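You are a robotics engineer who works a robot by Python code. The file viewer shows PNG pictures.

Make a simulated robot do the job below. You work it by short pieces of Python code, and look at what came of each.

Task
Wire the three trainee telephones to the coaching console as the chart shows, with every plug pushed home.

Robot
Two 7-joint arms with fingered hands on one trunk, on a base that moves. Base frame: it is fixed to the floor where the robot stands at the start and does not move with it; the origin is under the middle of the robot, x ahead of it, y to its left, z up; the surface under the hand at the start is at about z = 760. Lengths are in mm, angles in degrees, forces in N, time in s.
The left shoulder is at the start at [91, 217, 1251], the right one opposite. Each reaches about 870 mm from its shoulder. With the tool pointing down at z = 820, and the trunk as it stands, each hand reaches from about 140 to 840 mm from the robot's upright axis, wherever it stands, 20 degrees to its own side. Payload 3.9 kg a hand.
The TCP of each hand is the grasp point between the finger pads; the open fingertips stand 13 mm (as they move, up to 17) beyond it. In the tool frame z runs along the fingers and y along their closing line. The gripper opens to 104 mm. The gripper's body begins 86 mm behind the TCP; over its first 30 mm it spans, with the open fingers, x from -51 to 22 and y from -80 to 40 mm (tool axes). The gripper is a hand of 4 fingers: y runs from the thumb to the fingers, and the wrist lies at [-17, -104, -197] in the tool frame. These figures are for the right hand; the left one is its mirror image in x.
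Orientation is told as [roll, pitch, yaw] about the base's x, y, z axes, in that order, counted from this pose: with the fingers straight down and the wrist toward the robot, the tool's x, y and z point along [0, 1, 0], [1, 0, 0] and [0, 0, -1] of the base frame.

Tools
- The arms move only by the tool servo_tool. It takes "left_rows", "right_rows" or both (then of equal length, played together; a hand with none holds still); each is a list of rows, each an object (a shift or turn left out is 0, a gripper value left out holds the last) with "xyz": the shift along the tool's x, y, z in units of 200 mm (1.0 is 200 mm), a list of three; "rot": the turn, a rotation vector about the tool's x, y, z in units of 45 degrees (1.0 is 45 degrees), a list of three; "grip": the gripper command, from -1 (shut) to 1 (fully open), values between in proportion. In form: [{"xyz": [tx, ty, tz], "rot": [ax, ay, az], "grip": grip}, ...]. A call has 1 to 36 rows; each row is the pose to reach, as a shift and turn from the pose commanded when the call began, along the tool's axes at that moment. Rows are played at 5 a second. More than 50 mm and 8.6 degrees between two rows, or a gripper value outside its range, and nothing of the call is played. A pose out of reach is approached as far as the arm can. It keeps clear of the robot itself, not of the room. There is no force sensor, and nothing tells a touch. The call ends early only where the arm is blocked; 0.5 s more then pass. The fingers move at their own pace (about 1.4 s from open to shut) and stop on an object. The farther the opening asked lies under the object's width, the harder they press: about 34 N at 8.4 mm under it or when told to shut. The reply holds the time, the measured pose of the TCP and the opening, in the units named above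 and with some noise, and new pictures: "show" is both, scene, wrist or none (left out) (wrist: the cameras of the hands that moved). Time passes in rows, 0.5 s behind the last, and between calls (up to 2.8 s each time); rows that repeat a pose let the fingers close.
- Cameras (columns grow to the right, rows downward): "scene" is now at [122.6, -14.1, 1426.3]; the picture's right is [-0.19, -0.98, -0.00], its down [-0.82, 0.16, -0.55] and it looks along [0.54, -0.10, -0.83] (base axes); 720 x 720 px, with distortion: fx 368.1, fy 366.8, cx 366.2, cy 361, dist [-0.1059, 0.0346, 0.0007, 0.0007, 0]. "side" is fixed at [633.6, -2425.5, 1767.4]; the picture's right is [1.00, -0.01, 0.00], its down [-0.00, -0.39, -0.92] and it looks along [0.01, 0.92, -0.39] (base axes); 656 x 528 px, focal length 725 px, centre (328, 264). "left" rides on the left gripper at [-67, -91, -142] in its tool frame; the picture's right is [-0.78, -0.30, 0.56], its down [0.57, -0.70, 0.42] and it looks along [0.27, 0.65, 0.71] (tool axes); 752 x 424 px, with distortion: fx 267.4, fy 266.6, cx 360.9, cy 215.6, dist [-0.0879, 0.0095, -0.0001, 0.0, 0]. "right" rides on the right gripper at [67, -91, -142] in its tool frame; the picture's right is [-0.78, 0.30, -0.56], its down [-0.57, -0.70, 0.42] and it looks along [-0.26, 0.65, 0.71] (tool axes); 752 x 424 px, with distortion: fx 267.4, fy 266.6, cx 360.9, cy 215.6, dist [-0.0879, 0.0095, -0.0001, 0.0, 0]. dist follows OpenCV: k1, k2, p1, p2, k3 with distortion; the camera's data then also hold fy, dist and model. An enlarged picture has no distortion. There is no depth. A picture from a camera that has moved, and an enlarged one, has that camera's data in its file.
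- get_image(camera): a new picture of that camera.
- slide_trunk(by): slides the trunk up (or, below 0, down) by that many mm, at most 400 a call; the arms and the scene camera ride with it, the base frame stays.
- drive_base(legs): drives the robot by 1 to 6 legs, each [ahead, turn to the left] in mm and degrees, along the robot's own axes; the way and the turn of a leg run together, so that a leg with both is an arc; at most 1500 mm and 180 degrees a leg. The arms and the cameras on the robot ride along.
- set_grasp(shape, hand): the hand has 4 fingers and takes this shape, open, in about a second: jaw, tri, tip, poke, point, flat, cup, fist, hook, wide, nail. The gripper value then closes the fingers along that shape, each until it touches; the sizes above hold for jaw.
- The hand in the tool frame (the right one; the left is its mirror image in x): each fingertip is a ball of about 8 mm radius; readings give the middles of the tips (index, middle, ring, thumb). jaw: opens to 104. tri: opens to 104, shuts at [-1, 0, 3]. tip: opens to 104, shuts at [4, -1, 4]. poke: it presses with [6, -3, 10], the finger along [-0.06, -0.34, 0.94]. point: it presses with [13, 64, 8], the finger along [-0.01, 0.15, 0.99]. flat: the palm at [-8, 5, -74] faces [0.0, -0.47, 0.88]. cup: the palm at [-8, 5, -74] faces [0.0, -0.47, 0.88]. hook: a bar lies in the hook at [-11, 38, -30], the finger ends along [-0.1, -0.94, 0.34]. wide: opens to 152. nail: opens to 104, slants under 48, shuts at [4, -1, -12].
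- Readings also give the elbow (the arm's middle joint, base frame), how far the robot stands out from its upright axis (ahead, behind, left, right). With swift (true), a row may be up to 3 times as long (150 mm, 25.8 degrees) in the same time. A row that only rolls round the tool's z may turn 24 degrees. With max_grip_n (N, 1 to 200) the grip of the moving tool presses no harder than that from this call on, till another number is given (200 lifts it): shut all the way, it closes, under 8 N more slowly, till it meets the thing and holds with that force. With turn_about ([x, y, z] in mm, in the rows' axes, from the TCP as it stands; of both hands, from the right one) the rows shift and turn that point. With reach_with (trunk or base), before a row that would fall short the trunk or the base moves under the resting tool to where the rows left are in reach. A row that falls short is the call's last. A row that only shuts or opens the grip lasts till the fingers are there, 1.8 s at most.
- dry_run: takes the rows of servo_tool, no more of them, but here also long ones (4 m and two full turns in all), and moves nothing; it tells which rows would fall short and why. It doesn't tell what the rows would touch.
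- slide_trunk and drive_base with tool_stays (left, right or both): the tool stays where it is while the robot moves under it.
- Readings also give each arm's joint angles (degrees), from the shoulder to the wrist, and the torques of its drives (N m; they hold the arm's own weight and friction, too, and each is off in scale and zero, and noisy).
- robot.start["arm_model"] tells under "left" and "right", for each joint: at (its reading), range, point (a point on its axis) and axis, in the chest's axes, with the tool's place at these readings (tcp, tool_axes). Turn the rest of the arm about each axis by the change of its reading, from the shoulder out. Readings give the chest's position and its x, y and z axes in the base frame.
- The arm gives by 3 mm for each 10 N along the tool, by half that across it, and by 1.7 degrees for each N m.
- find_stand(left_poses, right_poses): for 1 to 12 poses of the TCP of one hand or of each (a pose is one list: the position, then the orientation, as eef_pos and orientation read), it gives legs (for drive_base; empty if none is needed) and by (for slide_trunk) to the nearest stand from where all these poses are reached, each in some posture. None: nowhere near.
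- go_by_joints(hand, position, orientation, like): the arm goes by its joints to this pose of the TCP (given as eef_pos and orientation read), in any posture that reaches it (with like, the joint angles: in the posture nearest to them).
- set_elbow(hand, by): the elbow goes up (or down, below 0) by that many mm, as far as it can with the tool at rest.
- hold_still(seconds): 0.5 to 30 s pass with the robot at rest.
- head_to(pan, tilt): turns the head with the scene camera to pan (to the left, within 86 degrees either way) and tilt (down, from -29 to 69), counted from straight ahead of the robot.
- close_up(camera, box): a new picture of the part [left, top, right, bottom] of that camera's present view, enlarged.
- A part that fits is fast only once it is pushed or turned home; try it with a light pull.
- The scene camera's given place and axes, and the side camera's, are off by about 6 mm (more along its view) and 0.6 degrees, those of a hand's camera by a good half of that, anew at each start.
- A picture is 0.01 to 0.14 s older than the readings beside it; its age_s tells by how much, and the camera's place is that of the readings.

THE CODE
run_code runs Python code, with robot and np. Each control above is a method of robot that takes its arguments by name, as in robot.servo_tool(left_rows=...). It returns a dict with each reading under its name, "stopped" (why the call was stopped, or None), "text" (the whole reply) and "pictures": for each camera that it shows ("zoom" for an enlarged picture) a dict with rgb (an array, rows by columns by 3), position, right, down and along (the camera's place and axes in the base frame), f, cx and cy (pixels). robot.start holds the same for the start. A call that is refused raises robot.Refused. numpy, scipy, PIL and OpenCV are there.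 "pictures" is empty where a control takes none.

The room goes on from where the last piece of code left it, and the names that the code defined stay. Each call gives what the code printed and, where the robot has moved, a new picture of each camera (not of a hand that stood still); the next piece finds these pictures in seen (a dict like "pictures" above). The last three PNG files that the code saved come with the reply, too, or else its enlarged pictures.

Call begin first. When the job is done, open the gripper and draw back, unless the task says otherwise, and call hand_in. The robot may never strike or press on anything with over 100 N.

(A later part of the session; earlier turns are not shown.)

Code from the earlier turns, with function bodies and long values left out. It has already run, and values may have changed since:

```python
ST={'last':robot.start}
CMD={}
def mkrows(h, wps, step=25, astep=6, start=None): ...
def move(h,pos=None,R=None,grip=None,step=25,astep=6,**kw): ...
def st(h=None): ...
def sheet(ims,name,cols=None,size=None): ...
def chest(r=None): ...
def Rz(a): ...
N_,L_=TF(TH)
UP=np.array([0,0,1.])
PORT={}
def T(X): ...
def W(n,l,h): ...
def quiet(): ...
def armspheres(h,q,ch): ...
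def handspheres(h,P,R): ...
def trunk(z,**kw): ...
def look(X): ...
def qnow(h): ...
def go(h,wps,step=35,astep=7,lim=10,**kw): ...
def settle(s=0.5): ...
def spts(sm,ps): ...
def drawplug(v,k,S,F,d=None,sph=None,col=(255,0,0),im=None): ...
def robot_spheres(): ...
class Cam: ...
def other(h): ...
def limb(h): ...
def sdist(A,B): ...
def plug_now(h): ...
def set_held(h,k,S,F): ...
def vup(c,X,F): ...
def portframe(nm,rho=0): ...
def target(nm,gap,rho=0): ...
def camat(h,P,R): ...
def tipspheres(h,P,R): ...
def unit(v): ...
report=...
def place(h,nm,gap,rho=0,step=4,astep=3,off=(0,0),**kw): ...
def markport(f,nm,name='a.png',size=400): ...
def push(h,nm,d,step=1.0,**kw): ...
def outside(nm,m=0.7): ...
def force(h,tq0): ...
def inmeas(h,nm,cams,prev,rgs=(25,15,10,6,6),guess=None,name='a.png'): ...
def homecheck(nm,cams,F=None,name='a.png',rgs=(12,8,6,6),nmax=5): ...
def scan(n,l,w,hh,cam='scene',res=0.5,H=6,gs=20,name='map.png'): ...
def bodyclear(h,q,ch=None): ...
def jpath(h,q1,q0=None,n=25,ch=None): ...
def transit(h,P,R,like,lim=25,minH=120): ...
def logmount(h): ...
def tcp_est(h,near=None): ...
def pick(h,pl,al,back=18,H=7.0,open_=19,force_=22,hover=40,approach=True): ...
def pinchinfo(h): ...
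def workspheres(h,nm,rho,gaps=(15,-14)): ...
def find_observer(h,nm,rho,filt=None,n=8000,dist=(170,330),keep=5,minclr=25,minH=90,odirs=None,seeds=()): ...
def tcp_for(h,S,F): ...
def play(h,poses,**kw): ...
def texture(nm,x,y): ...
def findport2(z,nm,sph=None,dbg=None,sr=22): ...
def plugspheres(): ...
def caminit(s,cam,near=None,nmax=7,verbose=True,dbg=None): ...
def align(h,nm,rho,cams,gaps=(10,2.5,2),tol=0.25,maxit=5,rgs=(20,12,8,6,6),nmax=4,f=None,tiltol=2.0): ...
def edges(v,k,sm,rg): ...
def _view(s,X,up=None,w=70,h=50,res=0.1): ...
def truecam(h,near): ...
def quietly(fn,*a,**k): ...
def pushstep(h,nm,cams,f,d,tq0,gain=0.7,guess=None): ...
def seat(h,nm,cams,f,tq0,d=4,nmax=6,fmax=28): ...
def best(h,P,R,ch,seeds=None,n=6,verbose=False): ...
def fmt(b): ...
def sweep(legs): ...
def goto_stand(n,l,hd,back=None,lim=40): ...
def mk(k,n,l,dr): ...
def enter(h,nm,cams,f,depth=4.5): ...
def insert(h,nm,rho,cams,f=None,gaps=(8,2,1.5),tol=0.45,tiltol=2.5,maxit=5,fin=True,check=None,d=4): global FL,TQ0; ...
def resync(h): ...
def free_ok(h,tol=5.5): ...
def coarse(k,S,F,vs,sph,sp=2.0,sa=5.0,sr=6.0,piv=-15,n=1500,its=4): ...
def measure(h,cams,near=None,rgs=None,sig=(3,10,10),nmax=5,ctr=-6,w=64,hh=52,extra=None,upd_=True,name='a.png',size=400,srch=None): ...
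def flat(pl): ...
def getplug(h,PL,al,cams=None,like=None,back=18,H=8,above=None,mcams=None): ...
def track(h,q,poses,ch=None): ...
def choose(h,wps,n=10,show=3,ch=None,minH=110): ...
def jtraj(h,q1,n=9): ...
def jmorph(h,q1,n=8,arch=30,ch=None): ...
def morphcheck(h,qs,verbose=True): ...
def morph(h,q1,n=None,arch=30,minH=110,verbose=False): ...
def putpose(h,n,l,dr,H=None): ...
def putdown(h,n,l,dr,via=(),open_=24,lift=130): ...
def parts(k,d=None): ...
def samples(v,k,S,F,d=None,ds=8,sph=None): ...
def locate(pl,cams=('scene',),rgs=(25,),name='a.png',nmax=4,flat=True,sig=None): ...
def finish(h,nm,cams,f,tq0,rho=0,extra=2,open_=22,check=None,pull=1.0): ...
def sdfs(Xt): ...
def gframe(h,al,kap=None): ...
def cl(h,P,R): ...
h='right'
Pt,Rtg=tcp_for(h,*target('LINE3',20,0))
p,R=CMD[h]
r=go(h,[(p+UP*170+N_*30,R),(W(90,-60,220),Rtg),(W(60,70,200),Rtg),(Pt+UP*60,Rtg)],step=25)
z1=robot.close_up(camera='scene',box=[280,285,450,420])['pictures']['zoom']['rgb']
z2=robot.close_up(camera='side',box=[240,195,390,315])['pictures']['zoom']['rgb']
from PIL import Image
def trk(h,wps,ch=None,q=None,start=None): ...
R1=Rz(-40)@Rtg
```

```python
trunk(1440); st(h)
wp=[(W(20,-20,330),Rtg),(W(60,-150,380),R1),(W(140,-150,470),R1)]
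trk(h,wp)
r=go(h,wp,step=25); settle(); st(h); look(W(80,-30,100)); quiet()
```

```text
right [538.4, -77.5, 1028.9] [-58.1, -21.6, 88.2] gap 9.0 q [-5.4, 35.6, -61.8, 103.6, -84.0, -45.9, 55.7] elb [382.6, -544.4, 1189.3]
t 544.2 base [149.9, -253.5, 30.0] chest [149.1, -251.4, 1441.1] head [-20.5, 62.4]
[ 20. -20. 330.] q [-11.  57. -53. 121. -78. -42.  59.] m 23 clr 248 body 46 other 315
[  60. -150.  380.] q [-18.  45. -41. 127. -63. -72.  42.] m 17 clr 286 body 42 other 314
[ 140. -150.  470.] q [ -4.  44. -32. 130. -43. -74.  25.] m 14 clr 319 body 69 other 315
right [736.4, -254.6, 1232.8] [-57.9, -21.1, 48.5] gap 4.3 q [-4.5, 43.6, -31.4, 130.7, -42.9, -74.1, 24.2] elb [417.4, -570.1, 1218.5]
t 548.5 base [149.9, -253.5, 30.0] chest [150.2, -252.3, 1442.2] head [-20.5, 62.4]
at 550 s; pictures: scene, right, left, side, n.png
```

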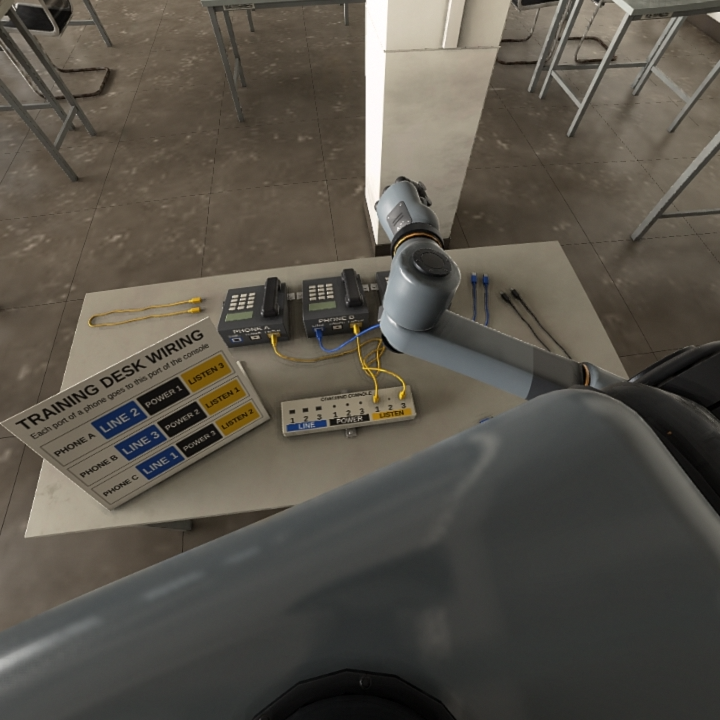

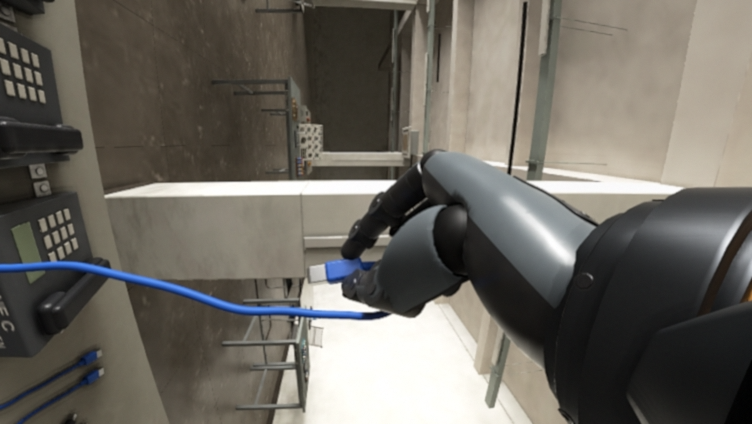

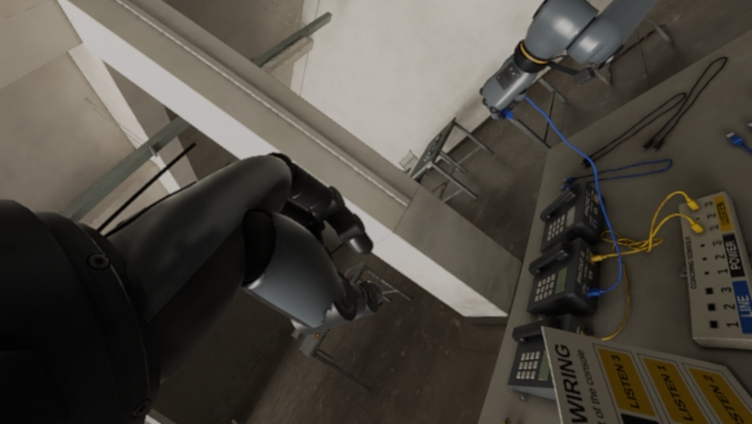

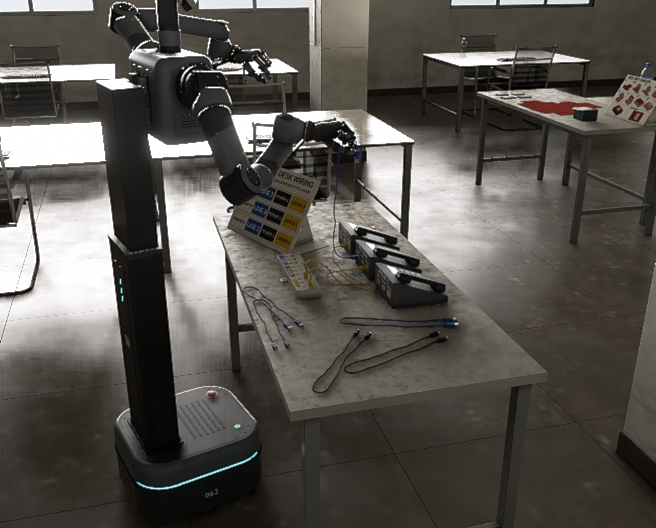

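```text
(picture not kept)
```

```python
print(ST['last'][h+'_fingertips'])
S,F=plug_now(h)
ims=[]
for c in ('right','left','side'):
    X=S-F[:,0]*8
    v=Cam(c,X,2,verbose=False).view(X,UP,80,80); ims.append(drawplug(v,'LINE',S,F,sph=robot_spheres())); ims.append(v['rgb'])
sheet(ims,'a.png',cols=2,size=400)
```

```text
[[8.6, 10.4, 4.1], [-11.7, -3.6, -57.3], [-29.8, -4.0, -65.2], [-4.5, -13.6, 3.5]]
at 550 s; pictures: a.png
```

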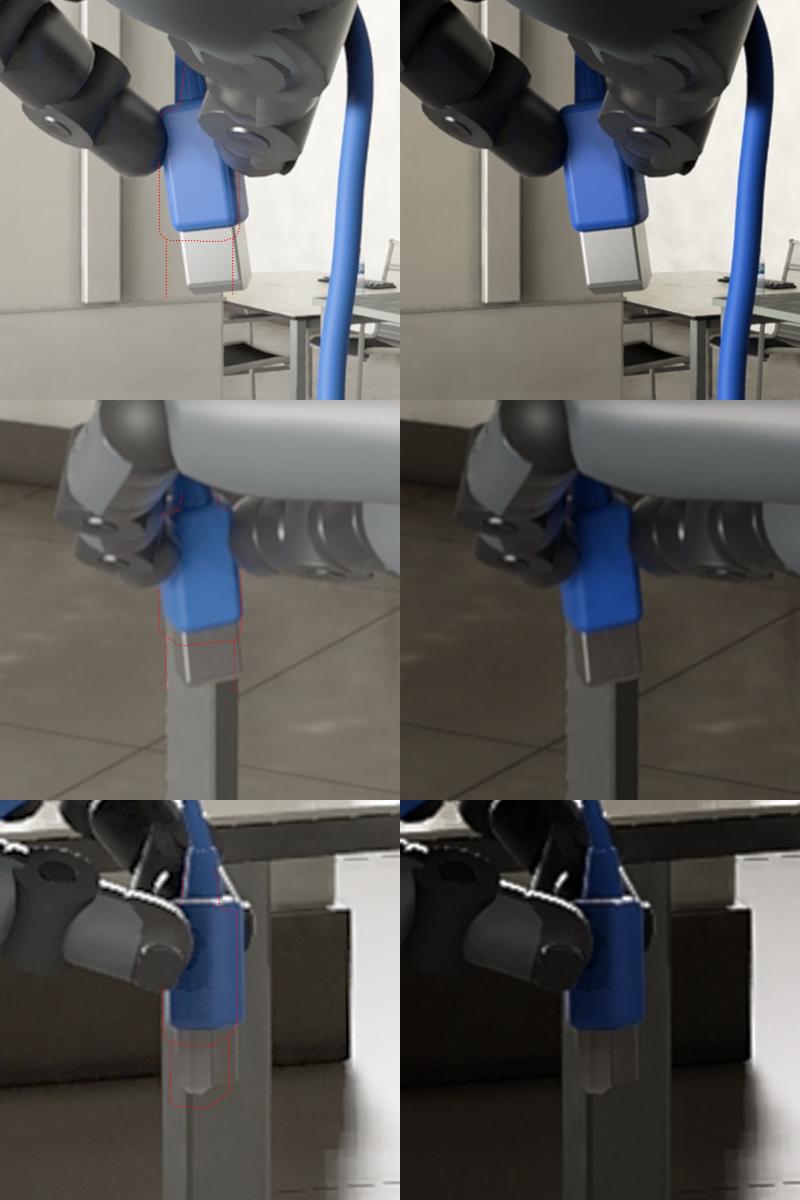

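```python
wp=[(W(150,-20,450),R1),(W(140,70,400),Rz(-25)@Rtg),(W(130,100,300),Rz(-15)@Rtg)]
trk(h,wp)
r=go(h,wp,step=20); settle(); st(h); print(ST['last'][h+'_fingertips'][::3])
trunk(1320,tool_stays='right'); st(h)
r=go(h,[(W(100,90,200),Rtg),(Pt+UP*50,Rtg)],step=20); settle(); st(h); print(ST['last'][h+'_fingertips'][::3]); look(W(80,30,30)); 
z1=robot.close_up(camera='scene',box=[280,280,450,420])['pictures']['zoom']['rgb']
z2=robot.close_up(camera='side',box=[240,195,390,315])['pictures']['zoom']['rgb']
Image.fromarray(z1).save('a.png'); Image.fromarray(z2).save('b.png')
```

```text
[150. -20. 450.] q [ 13.  25. -46. 113. -51. -83.  24.] m 17 clr 300 body 94 other 311
[140.  70. 400.] q [ 16.  24. -55. 104. -52. -72.  30.] m 33 clr 273 body 91 other 295
[130. 100. 300.] q [ 15.  25. -62.  90. -61. -59.  47.] m 43 clr 233 body 94 other 314
right [660.1, -17.5, 1061.3] [-57.8, -20.8, 73.5] gap 4.6 q [15.3, 25.6, -61.7, 91.2, -60.0, -58.8, 46.1] elb [455.0, -443.2, 1182.7]
t 554.8 base [149.9, -253.5, 30.0] chest [149.9, -252.4, 1442.3] head [-24.2, 62.6]
[[8.3, 10.5, 4.8], [-4.5, -13.6, 3.5]]
right [660.5, -17.3, 1061.5] [-57.8, -20.8, 73.5] gap 4.6 q [17.6, 26.7, -56.5, 110.4, -46.8, -66.4, 25.3] elb [468.3, -440.9, 1067.4]
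t 557.4 base [149.9, -253.5, 30.0] chest [149.5, -252.1, 1319.3] head [-24.2, 62.6]
right [538.9, -77.3, 899.2] [-58.4, -21.5, 88.1] gap 4.6 q [1.3, 38.1, -68.9, 101.8, -80.3, -52.3, 58.3] elb [416.5, -538.9, 1073.8]
t 561.0 base [149.9, -253.5, 30.0] chest [149.3, -252.1, 1319.4] head [-24.2, 62.6]
[[8.3, 10.5, 4.8], [-4.5, -13.6, 3.5]]
at 562 s; pictures: scene, right, left, side, a.png, b.png
```

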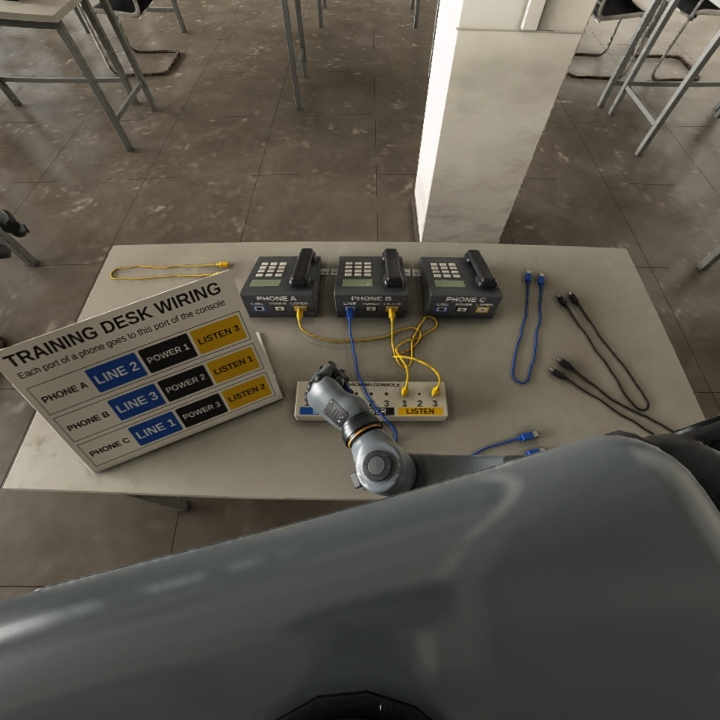

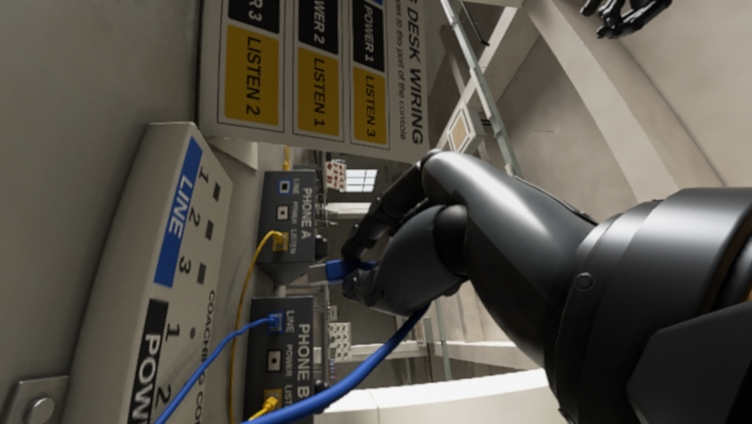

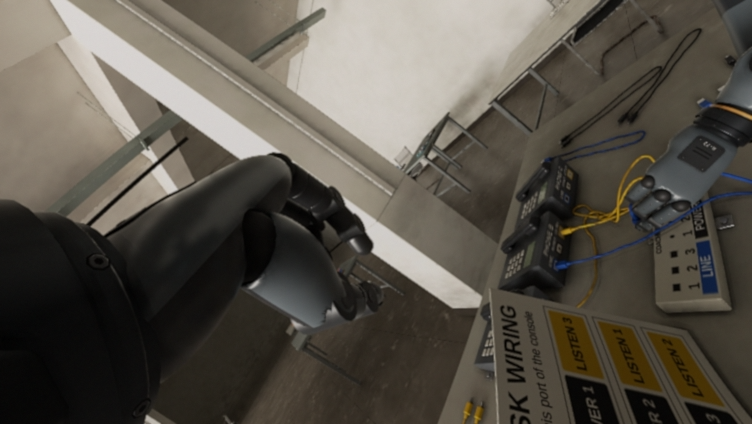

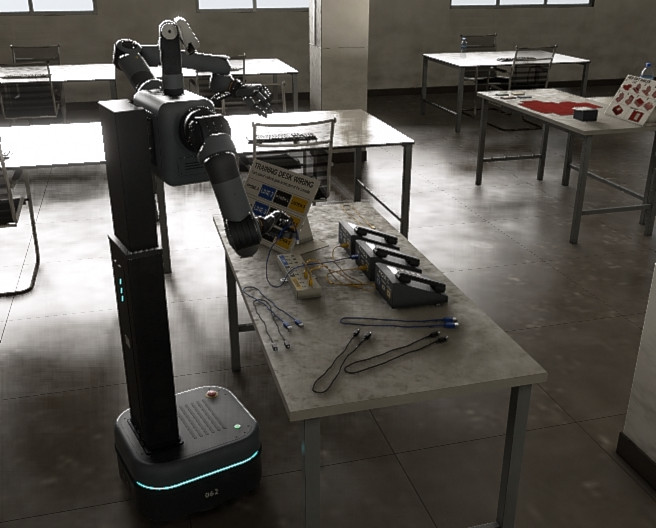

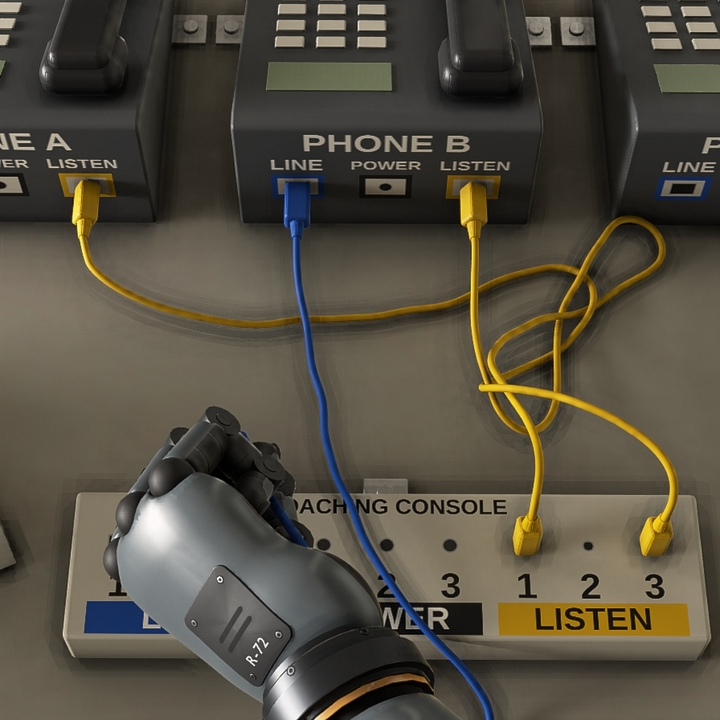

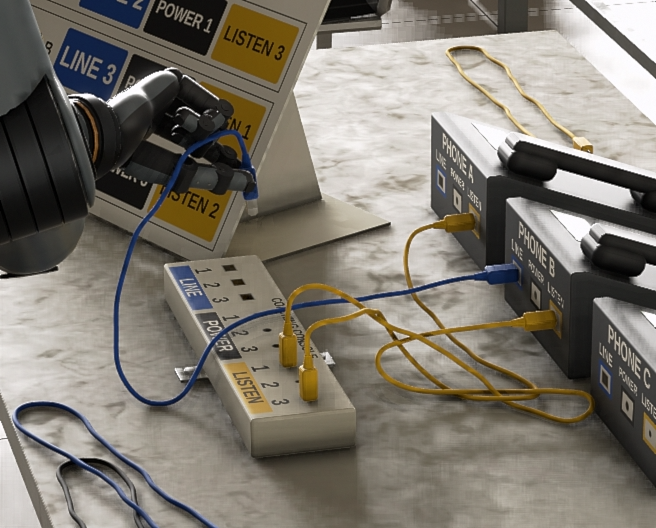

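```python
R2=Rz(-20)@Rtg
wp=[(W(60,80,280),Rtg),(W(200,90,400),R2),(W(260,100,380),R2),(W(250,110,240),R2)]
trk(h,wp)
r=go(h,wp,step=20); settle(); st(h); print(ST['last'][h+'_fingertips'][::3])
def two(b1=[280,270,450,420],b2=[240,170,400,315]):
    z1=robot.close_up(camera='scene',box=b1)['pictures']['zoom']['rgb']
    z2=robot.close_up(camera='side',box=b2)['pictures']['zoom']['rgb']
    Image.fromarray(z1).save('a.png'); Image.fromarray(z2).save('b.png')
two()
```

```text
[ 60.  80. 280.] q [  7.  41. -60. 122. -53. -52.  31.] m 22 clr 129 body 64 other 309
[200.  90. 400.] q [ 31.  25. -47. 110. -32. -73.  15.] m 22 clr 226 body 73 other 256
[260. 100. 380.] q [ 35.  24. -46.  97. -31. -65.  19.] m 38 clr 180 body 136 other 262
[250. 110. 240.] q [ 29.  21. -53.  79. -48. -55.  40.] m 44 clr 135 body 112 other 295
right [774.8, 25.1, 1001.7] [-58.4, -21.4, 68.5] gap 4.6 q [29.2, 20.7, -53.4, 79.9, -47.8, -55.7, 39.8] elb [500.1, -383.3, 1085.5]
t 570.0 base [149.9, -253.5, 30.0] chest [150.1, -251.4, 1317.2] head [-15.7, 61.2]
[[8.3, 10.5, 4.8], [-4.5, -13.6, 3.5]]
at 570 s; pictures: scene, right, side, a.png, b.png
```

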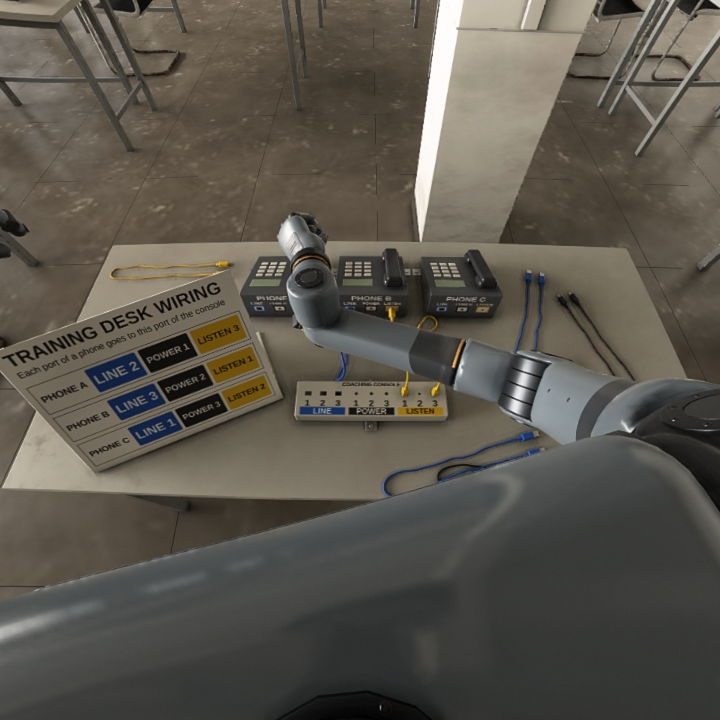

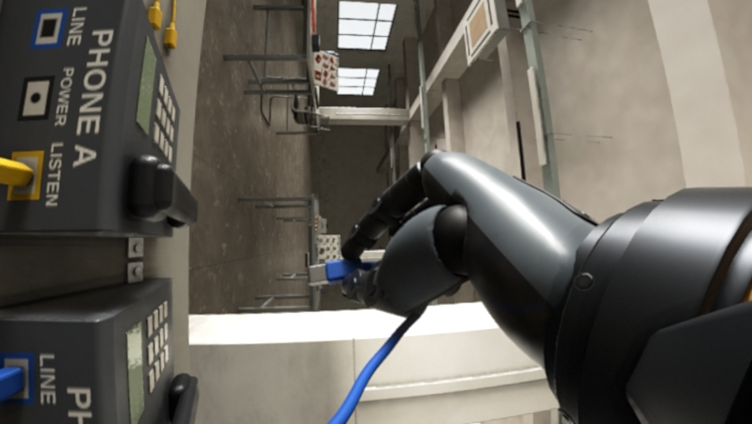

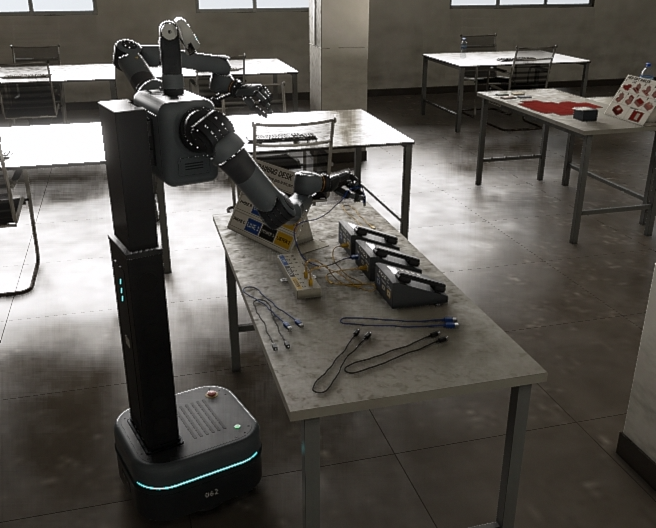

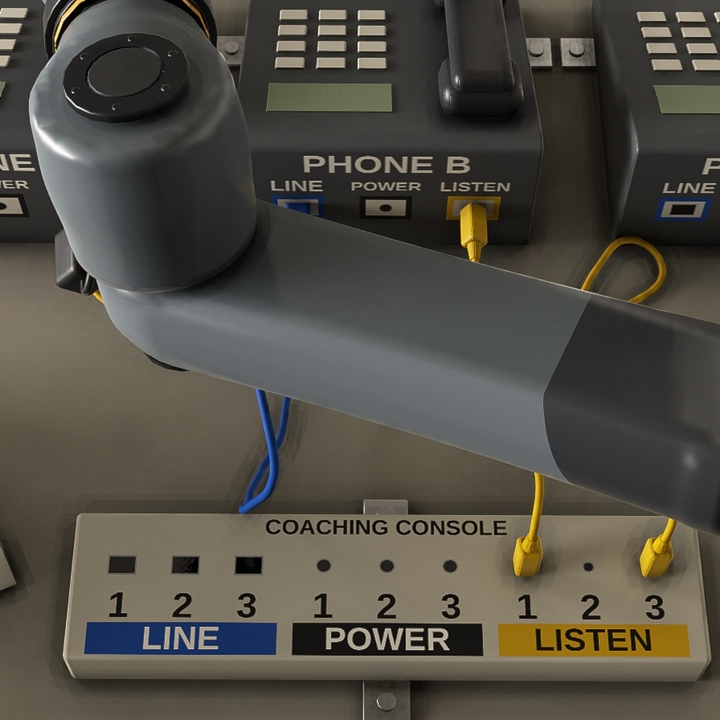

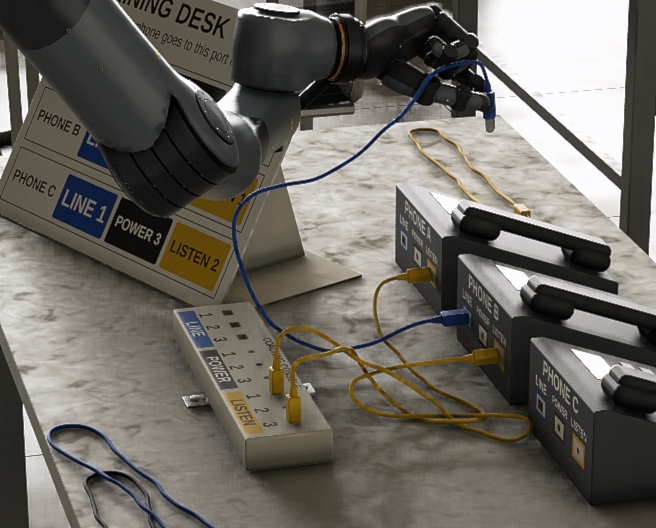

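```python
wp=[(W(230,190,225),R2),(W(160,170,205),R2)]
trk(h,wp)
r=go(h,wp,step=20); settle(); st(h); print(ST['last'][h+'_fingertips'][::3]); two()
```

```text
[230. 190. 225.] q [ 35.   8. -57.  66. -50. -59.  44.] m 31 clr 79 body 81 other 238
[160. 170. 205.] q [ 26.  12. -61.  78. -55. -65.  43.] m 33 clr 95 body 67 other 264
right [673.6, 60.5, 966.3] [-58.5, -21.5, 68.5] gap 4.6 q [26.0, 11.2, -61.4, 76.7, -55.8, -65.0, 43.5] elb [461.2, -354.1, 1064.0]
t 573.1 base [149.9, -253.5, 30.0] chest [150.1, -251.5, 1317.3] head [-15.7, 61.2]
[[8.3, 10.5, 4.8], [-4.5, -13.6, 3.5]]
at 573 s; pictures: scene, right, side, a.png, b.png
```

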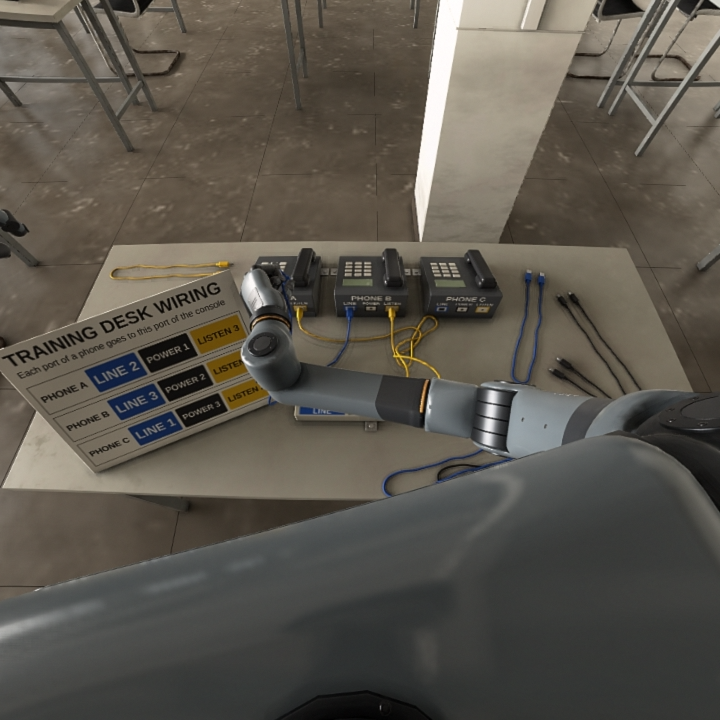

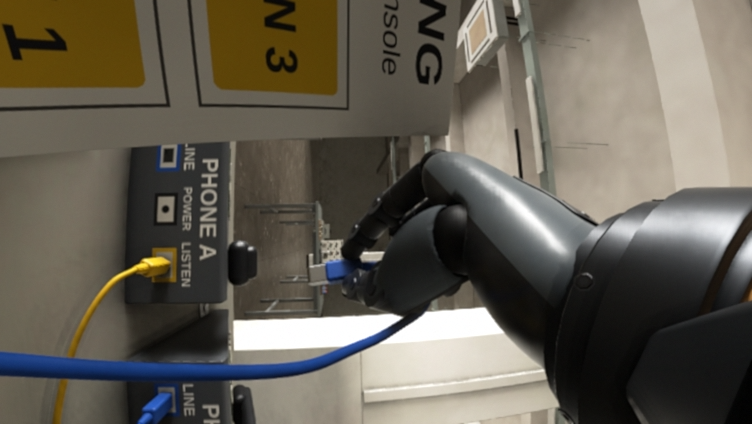

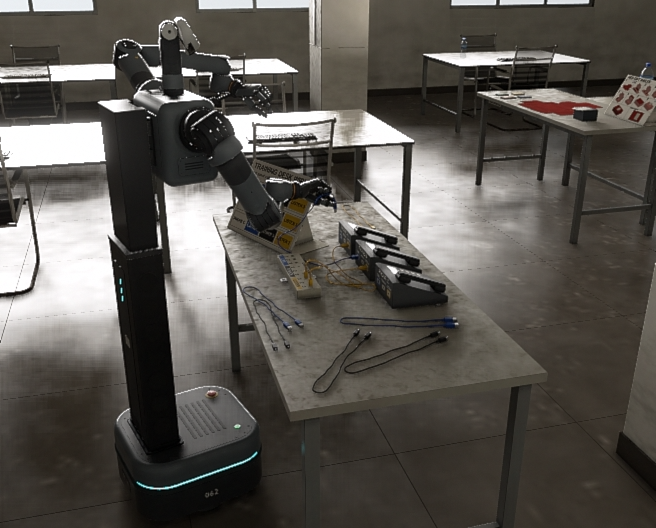

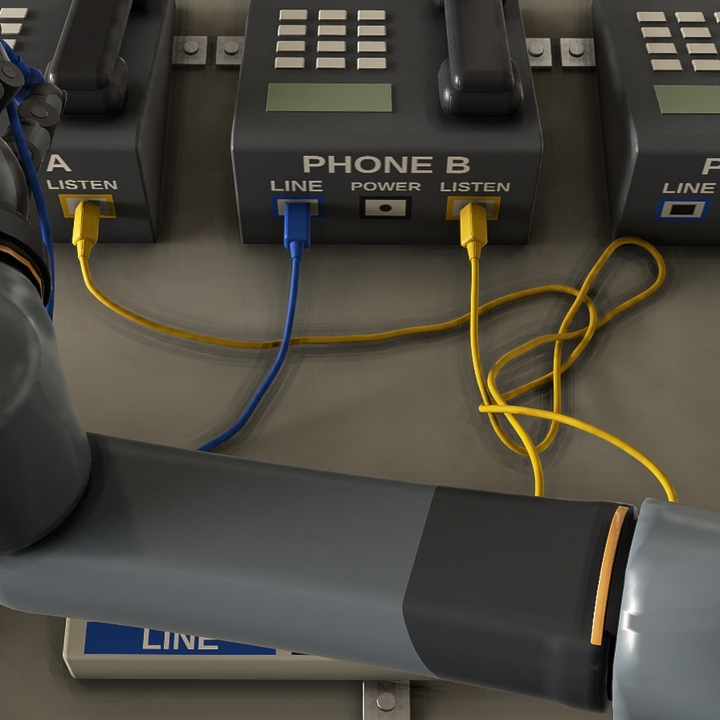

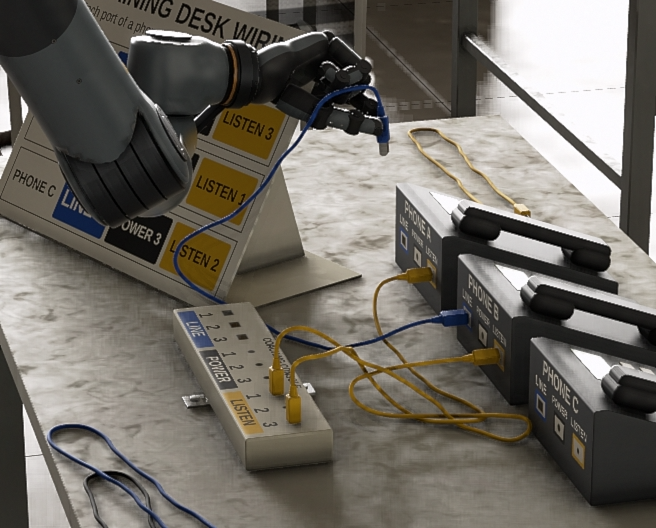

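```python
wp=[(W(80,130,185),Rz(-10)@Rtg),(Pt+UP*45,Rtg),(Pt+UP*10,Rtg)]
trk(h,wp)
r=go(h,wp,step=15); settle(); st(h); print(ST['last'][h+'_fingertips'][::3]); two()
f=measure(h,('right','side'),near=PORT['LINE3'],ctr=0,nmax=4,rgs=(60,),sig=(3,10,20),size=330,name='c.png'); report(f,'LINE3'); pinchinfo(h)
```

```text
[ 80. 130. 185.] q [ 15.  25. -67.  95. -61. -61.  45.] m 38 clr 132 body 74 other 314
[ -6.  71. 134.] q [  7.  40. -75. 102. -76. -57.  60.] m 42 clr 103 body 88 other 314
[-6. 71. 99.] q [  8.  38. -76.  94. -80. -57.  66.] m 46 clr 71 body 102 other 314
right [539.4, -77.3, 858.4] [-58.4, -21.3, 88.4] gap 4.6 q [8.4, 37.6, -77.0, 93.5, -80.0, -57.2, 66.7] elb [442.9, -514.4, 1075.9]
t 577.6 base [149.9, -253.5, 30.0] chest [150.2, -251.5, 1317.5] head [-15.7, 61.2]
[[8.3, 10.5, 4.8], [-2.5, -13.8, 3.2]]
right located on ['LINE3', 'LINE2', 'POWER1', 'BPOWER'] [-0.5  0.2 -0.3] maxres 0.06
side located on ['LINE3', 'LINE2', 'POWER1', 'LINE1'] [-0.   0.1 -0. ] maxres 0.07
shift in plug axes [-0.85 -4.39 -0.73] turn [ 4.6  5.9 -5.7] [(72, 0.2), (93, 0.2)]
LINE3 tip depth -30.99  lateral -5.64 -2.13  tilt -5.5 -6.1 roll 4.3  shoulder gap 43.95
pinch in plug frame [-17.8   7.2  -0.4] alpha 54.8 u [0.48 0.87 0.06]
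at 578 s; pictures: scene, right, side, a.png, b.png, c.png
```

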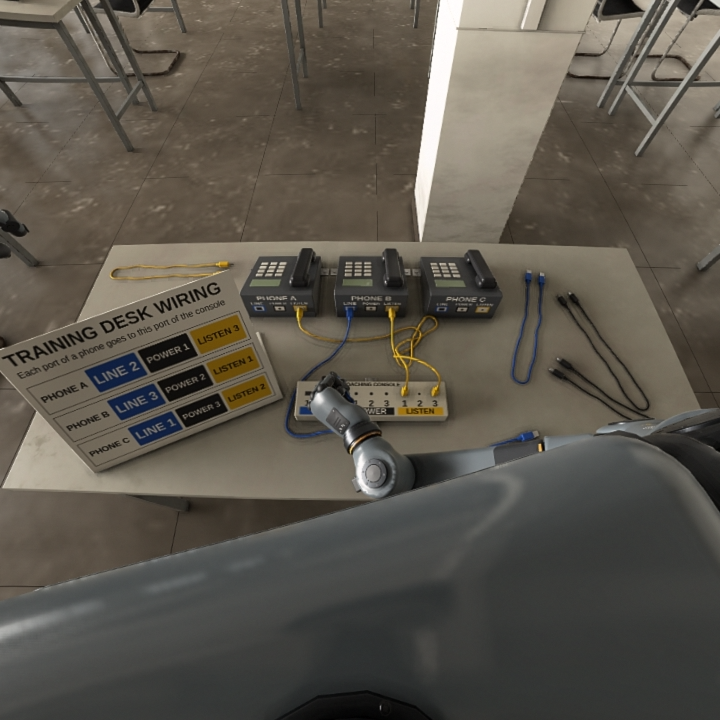

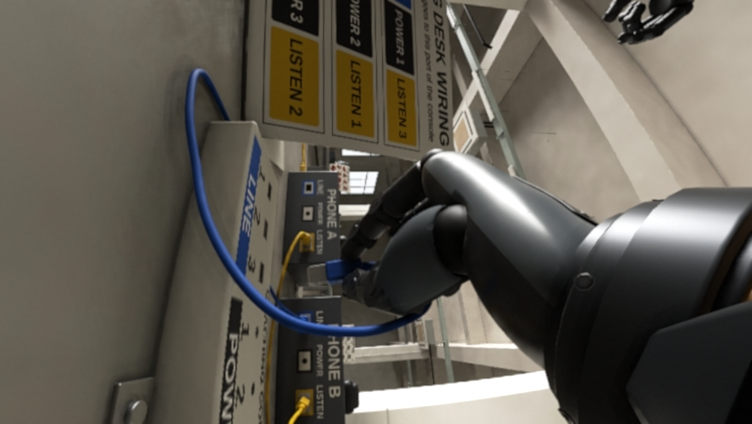

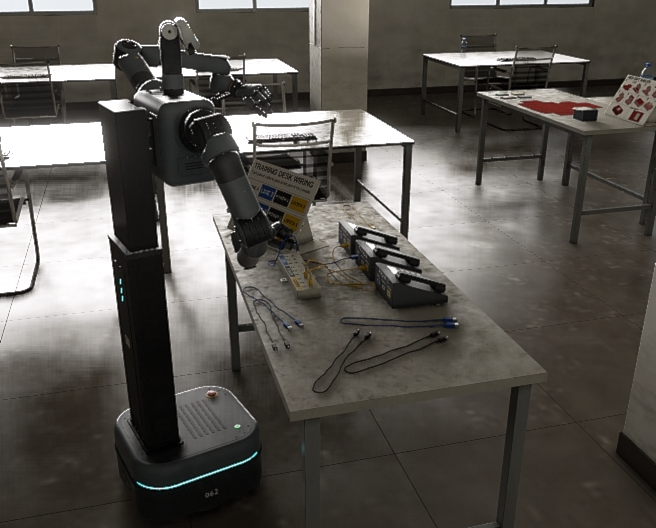

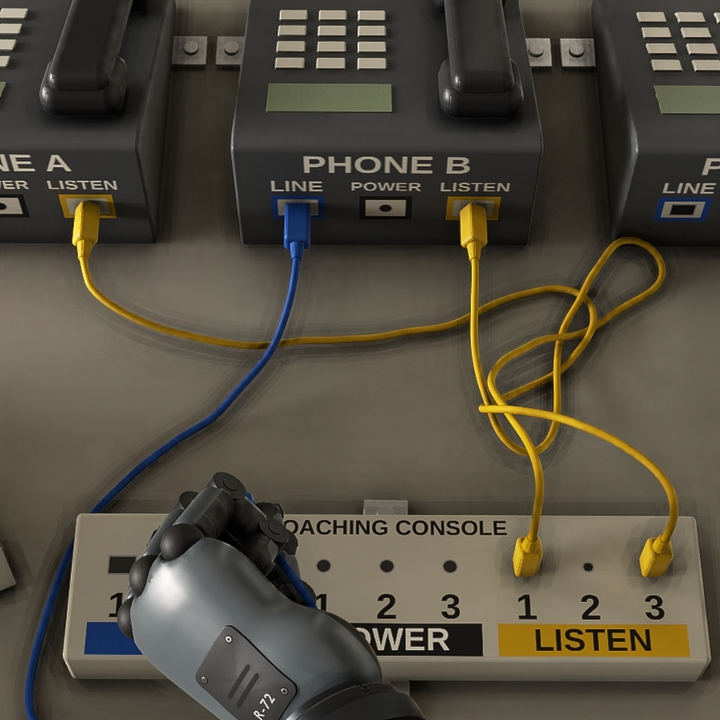

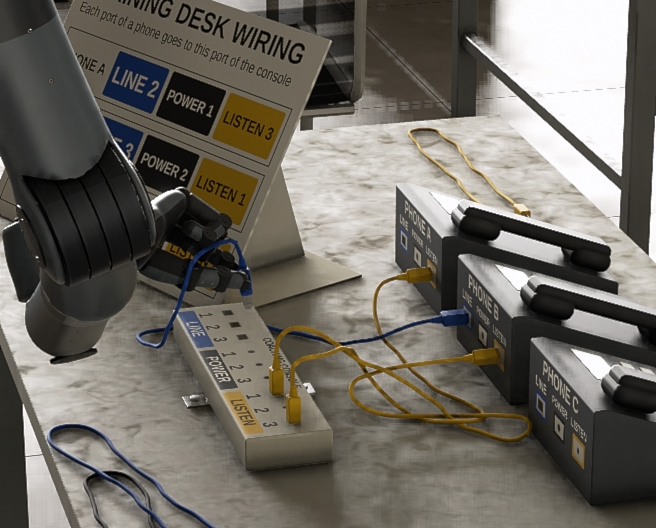

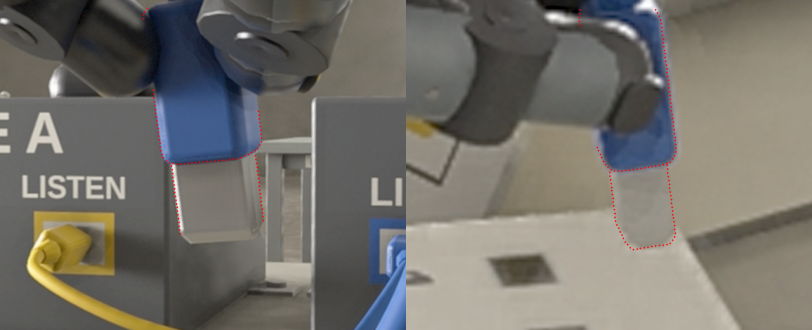

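```python
resync(h)
P1,R1_=tcp_for(h,*target('LINE3',-13,0)); print(cl(h,P1,R1_)); trk(h,[(P1,R1_)])
```

```text
{'table': 28, 'console': 8}
[-7. 70. 55.] q [ 11.  39. -79.  87. -85. -52.  85.] m 53 clr 43 body 135 other 314
at 578 s; pictures: none, as the robot has not moved
```

```python
g=insert(h,'LINE3',0,('right','side'),gaps=(14,6,2,1.5),maxit=6)
st(h)
```

```text
[6, 6] [-0.4   0.02  0.4 ] turn [ 1.6  0.  -0.6] [(69, 0.2), (83, 0.5)] | LINE3 tip depth -14.40  lateral -0.11 0.40  tilt -0.6 -0.0 roll 1.6  shoulder gap 27.50
[6, 4] [-0.98 -0.27  0.39] turn [-0.7  0.1  0.1] [(74, 0.3), (85, 0.4)] | LINE3 tip depth -6.98  lateral -0.24 0.37  tilt -0.4 -0.1 roll 0.8  shoulder gap 20.08
[4, 4] [ 0.77 -0.02  0.12] turn [-1.1 -0.2 -0.1] [(73, 0.3), (90, 0.3)] | LINE3 tip depth -1.23  lateral -0.06 0.15  tilt -0.6 0.1 roll -0.3  shoulder gap 14.33
[4, 4] [ 0.46 -0.05 -0.85] turn [-0.6  0.1  0.4] [(74, 0.4), (88, 0.3)] | LINE3 tip depth -1.04  lateral 0.03 -0.86  tilt -0.2 -0.0 roll -0.9  shoulder gap 14.14
[4, 4] [-0.44 -0.3   0.3 ] turn [ 0.9  0.1 -0.4] [(72, 0.4), (85, 0.5)] | LINE3 tip depth -1.94  lateral -0.39 0.29  tilt -0.6 -0.1 roll -0.0  shoulder gap 15.04
[4, 4] [-0.19  1.07  0.26] turn [ 0.1 -0.1  0.1] [(71, 0.3), (85, 0.3)] | LINE3 tip depth -1.68  lateral 1.09 0.28  tilt -0.5 0.0 roll 0.0  shoulder gap 14.78
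not aligned
right [536.7, -80.6, 830.4] [-50.8, -25.4, 90.0] gap 4.6 q [10.5, 40.4, -78.5, 90.3, -83.9, -51.4, 81.9] elb [455.3, -518.9, 1087.2]
t 585.1 base [149.9, -253.5, 30.0] chest [150.1, -251.5, 1317.5] head [-15.7, 61.2]
at 585 s; pictures: scene, right, side, a.png
```

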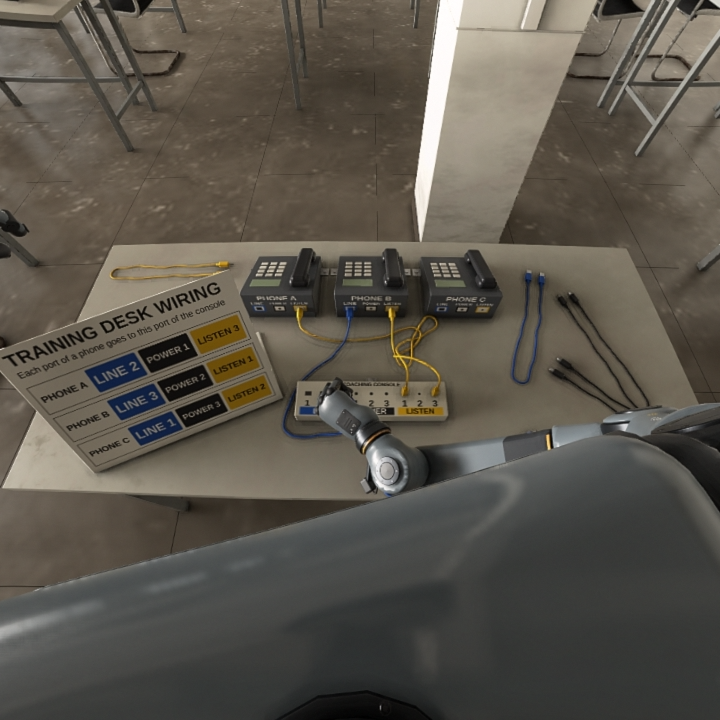

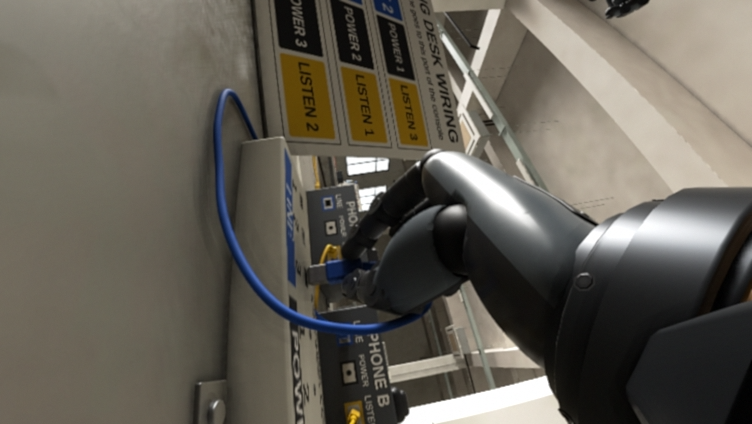

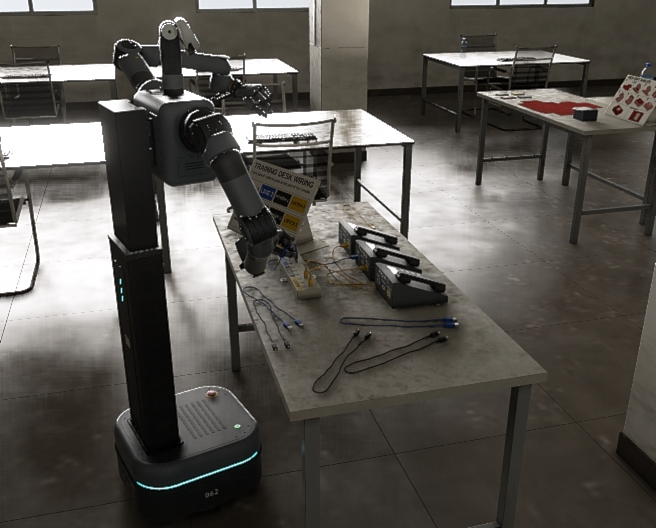

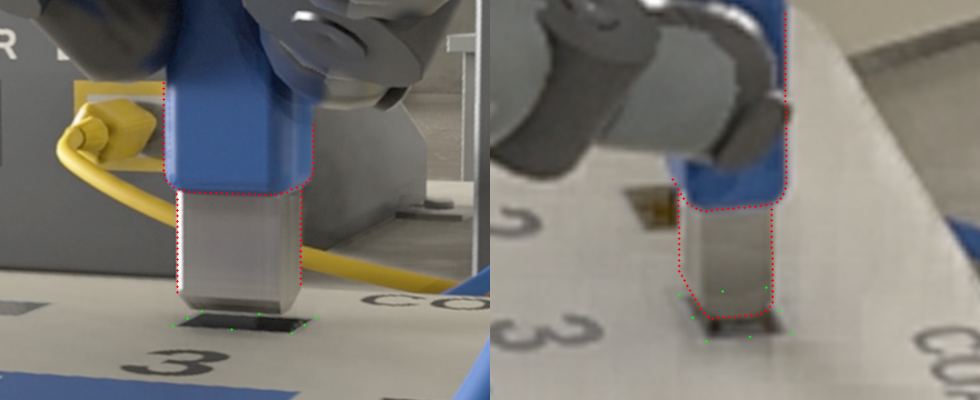

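```python
g=insert(h,'LINE3',0,('right','side'),f=FL,gaps=(1.5,),maxit=4,tol=0.6)
st(h)
```

```text
[4, 4] [-0.11 -0.21 -0.62] turn [ 1.1 -0.1 -0.3] [(72, 0.3), (86, 0.4)] | LINE3 tip depth -1.61  lateral -0.28 -0.60  tilt -0.8 0.1 roll 1.2  shoulder gap 14.71
[4, 4] [ 0.34 -0.09  0.21] turn [-1.4  0.1  0.3] [(71, 0.3), (87, 0.2)] | LINE3 tip depth -1.16  lateral -0.03 0.18  tilt -0.5 0.0 roll -0.2  shoulder gap 14.26
enter F [ 0.8 -0.6 -2.1] | LINE3 tip depth 3.47  lateral 0.35 -0.27  tilt 0.4 -2.8 roll -2.8  shoulder gap 9.62 | lag 1.0 tcp off [-0.4  1.2 -0.3] tips [[8.3, 10.5, 4.8], [-5.0, -11.0, 1.9]] 2.5 [(70, 0.3), (73, 0.5)]
push 4.0 lat [ 0.1 -0.9] F [ 4.6 -1.1 -4.3] | LINE3 tip depth 3.95  lateral 0.46 -0.52  tilt 0.9 -6.0 roll -3.1  shoulder gap 9.08 | lag 4.5 tcp off [-2.2  0.3  2.6] tips [[8.3, 10.5, 4.8], [-5.7, -9.0, 2.3]] 2.0 [(60, 0.3), (66, 0.6)]
NOT HOME
right [536.9, -78.5, 821.7] [-50.8, -25.7, 90.0] gap 2.0 q [10.8, 39.4, -78.8, 88.0, -85.1, -51.6, 83.9] elb [454.4, -517.0, 1084.2]
t 592.6 base [149.9, -253.5, 30.0] chest [148.8, -252.1, 1319.3] head [-15.7, 61.2]
at 593 s; pictures: scene, right, side, a.png
```

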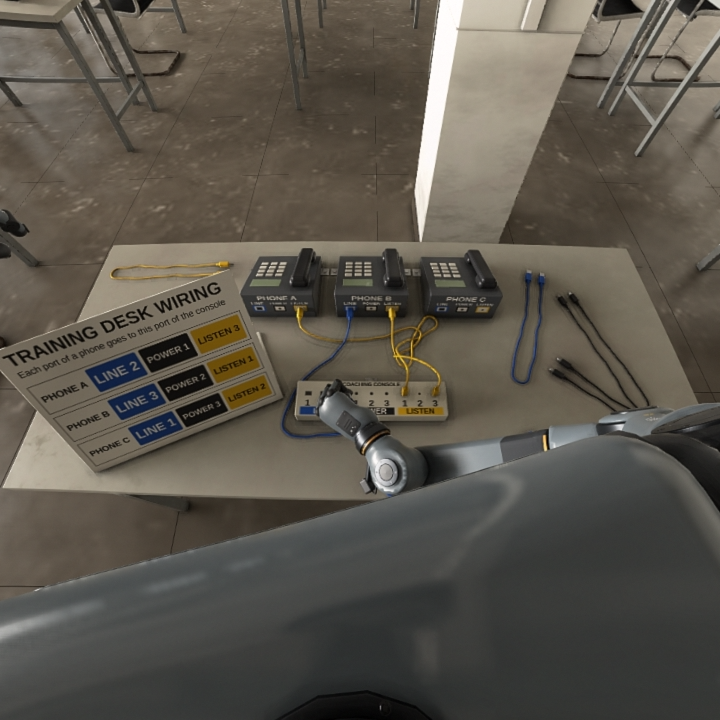

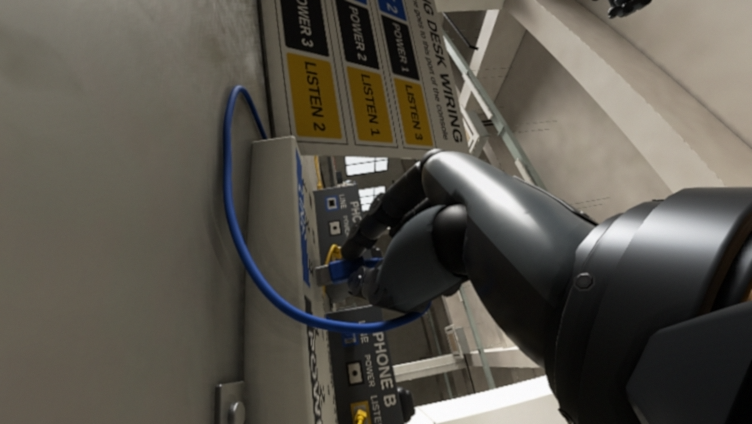

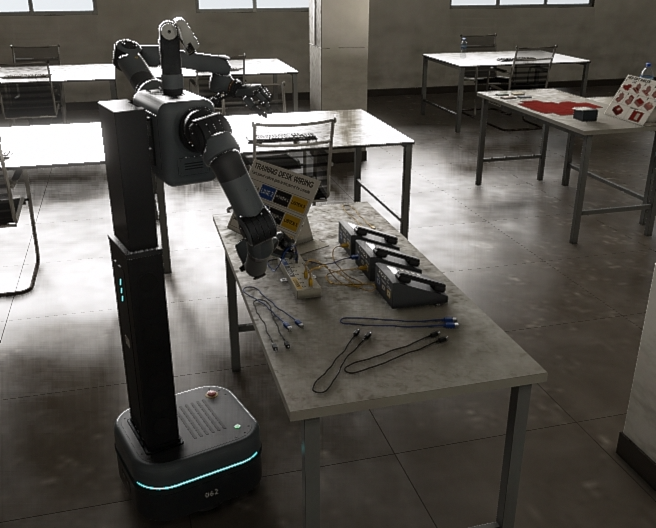

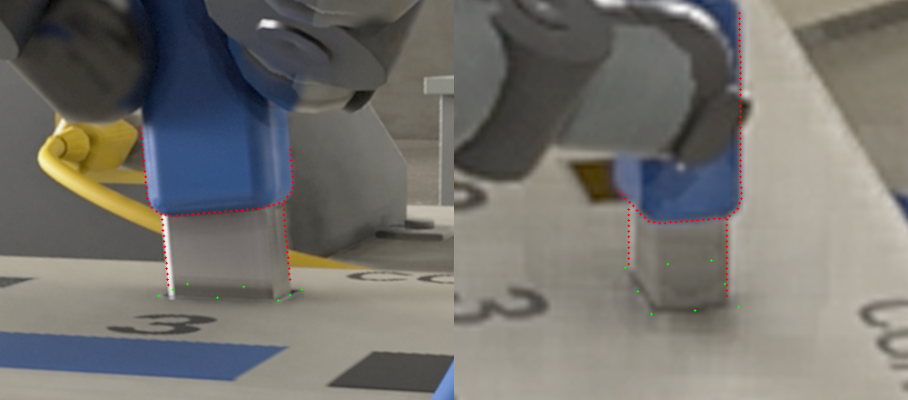

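```python
nm='LINE3'; F0=portframe(nm); print(F0.T@L_, F0.T@N_)
p,R=CMD[h]; move(h,p-L_*2.2+UP*0.5,R,step=0.8); settle(); Fo=F0.T@force(h,TQ0)
g,ls=quietly(inmeas,h,nm,('right','side'),FL,guess=9,rgs=(30,20,12,6,6)); g['force']=Fo; g['gap']=-(g['S']-PORT[nm])@F0[:,0]; print(Fo.round(1),ls[-2:]); FL=g
S,F=g['S'],g['F']; X=S-F[:,0]*12; ims=[]
for c in ('right','left','side','scene'):
    try:
        v=Cam(c,X,2,verbose=False).view(X,UP,70,70); ims.append(v['rgb'])
    except Exception as e: print(c,e)
sheet(ims,'b.png',cols=2,size=420)
```

```text
[0. 0. 1.] [ 0. -1. -0.]
[ 4.4 -1.1 -6. ] ['LINE3 tip depth 3.94  lateral -0.01 -0.30  tilt -0.1 -3.0 roll -1.3  shoulder gap 9.14', 'lag 4.0 tcp off [-1.1  0.1  3.2] tips [[8.1, 10.8, 5.7], [-5.7, -9.0, 2.3]] 1.1']
at 594 s; pictures: scene, side, a.png, b.png
```

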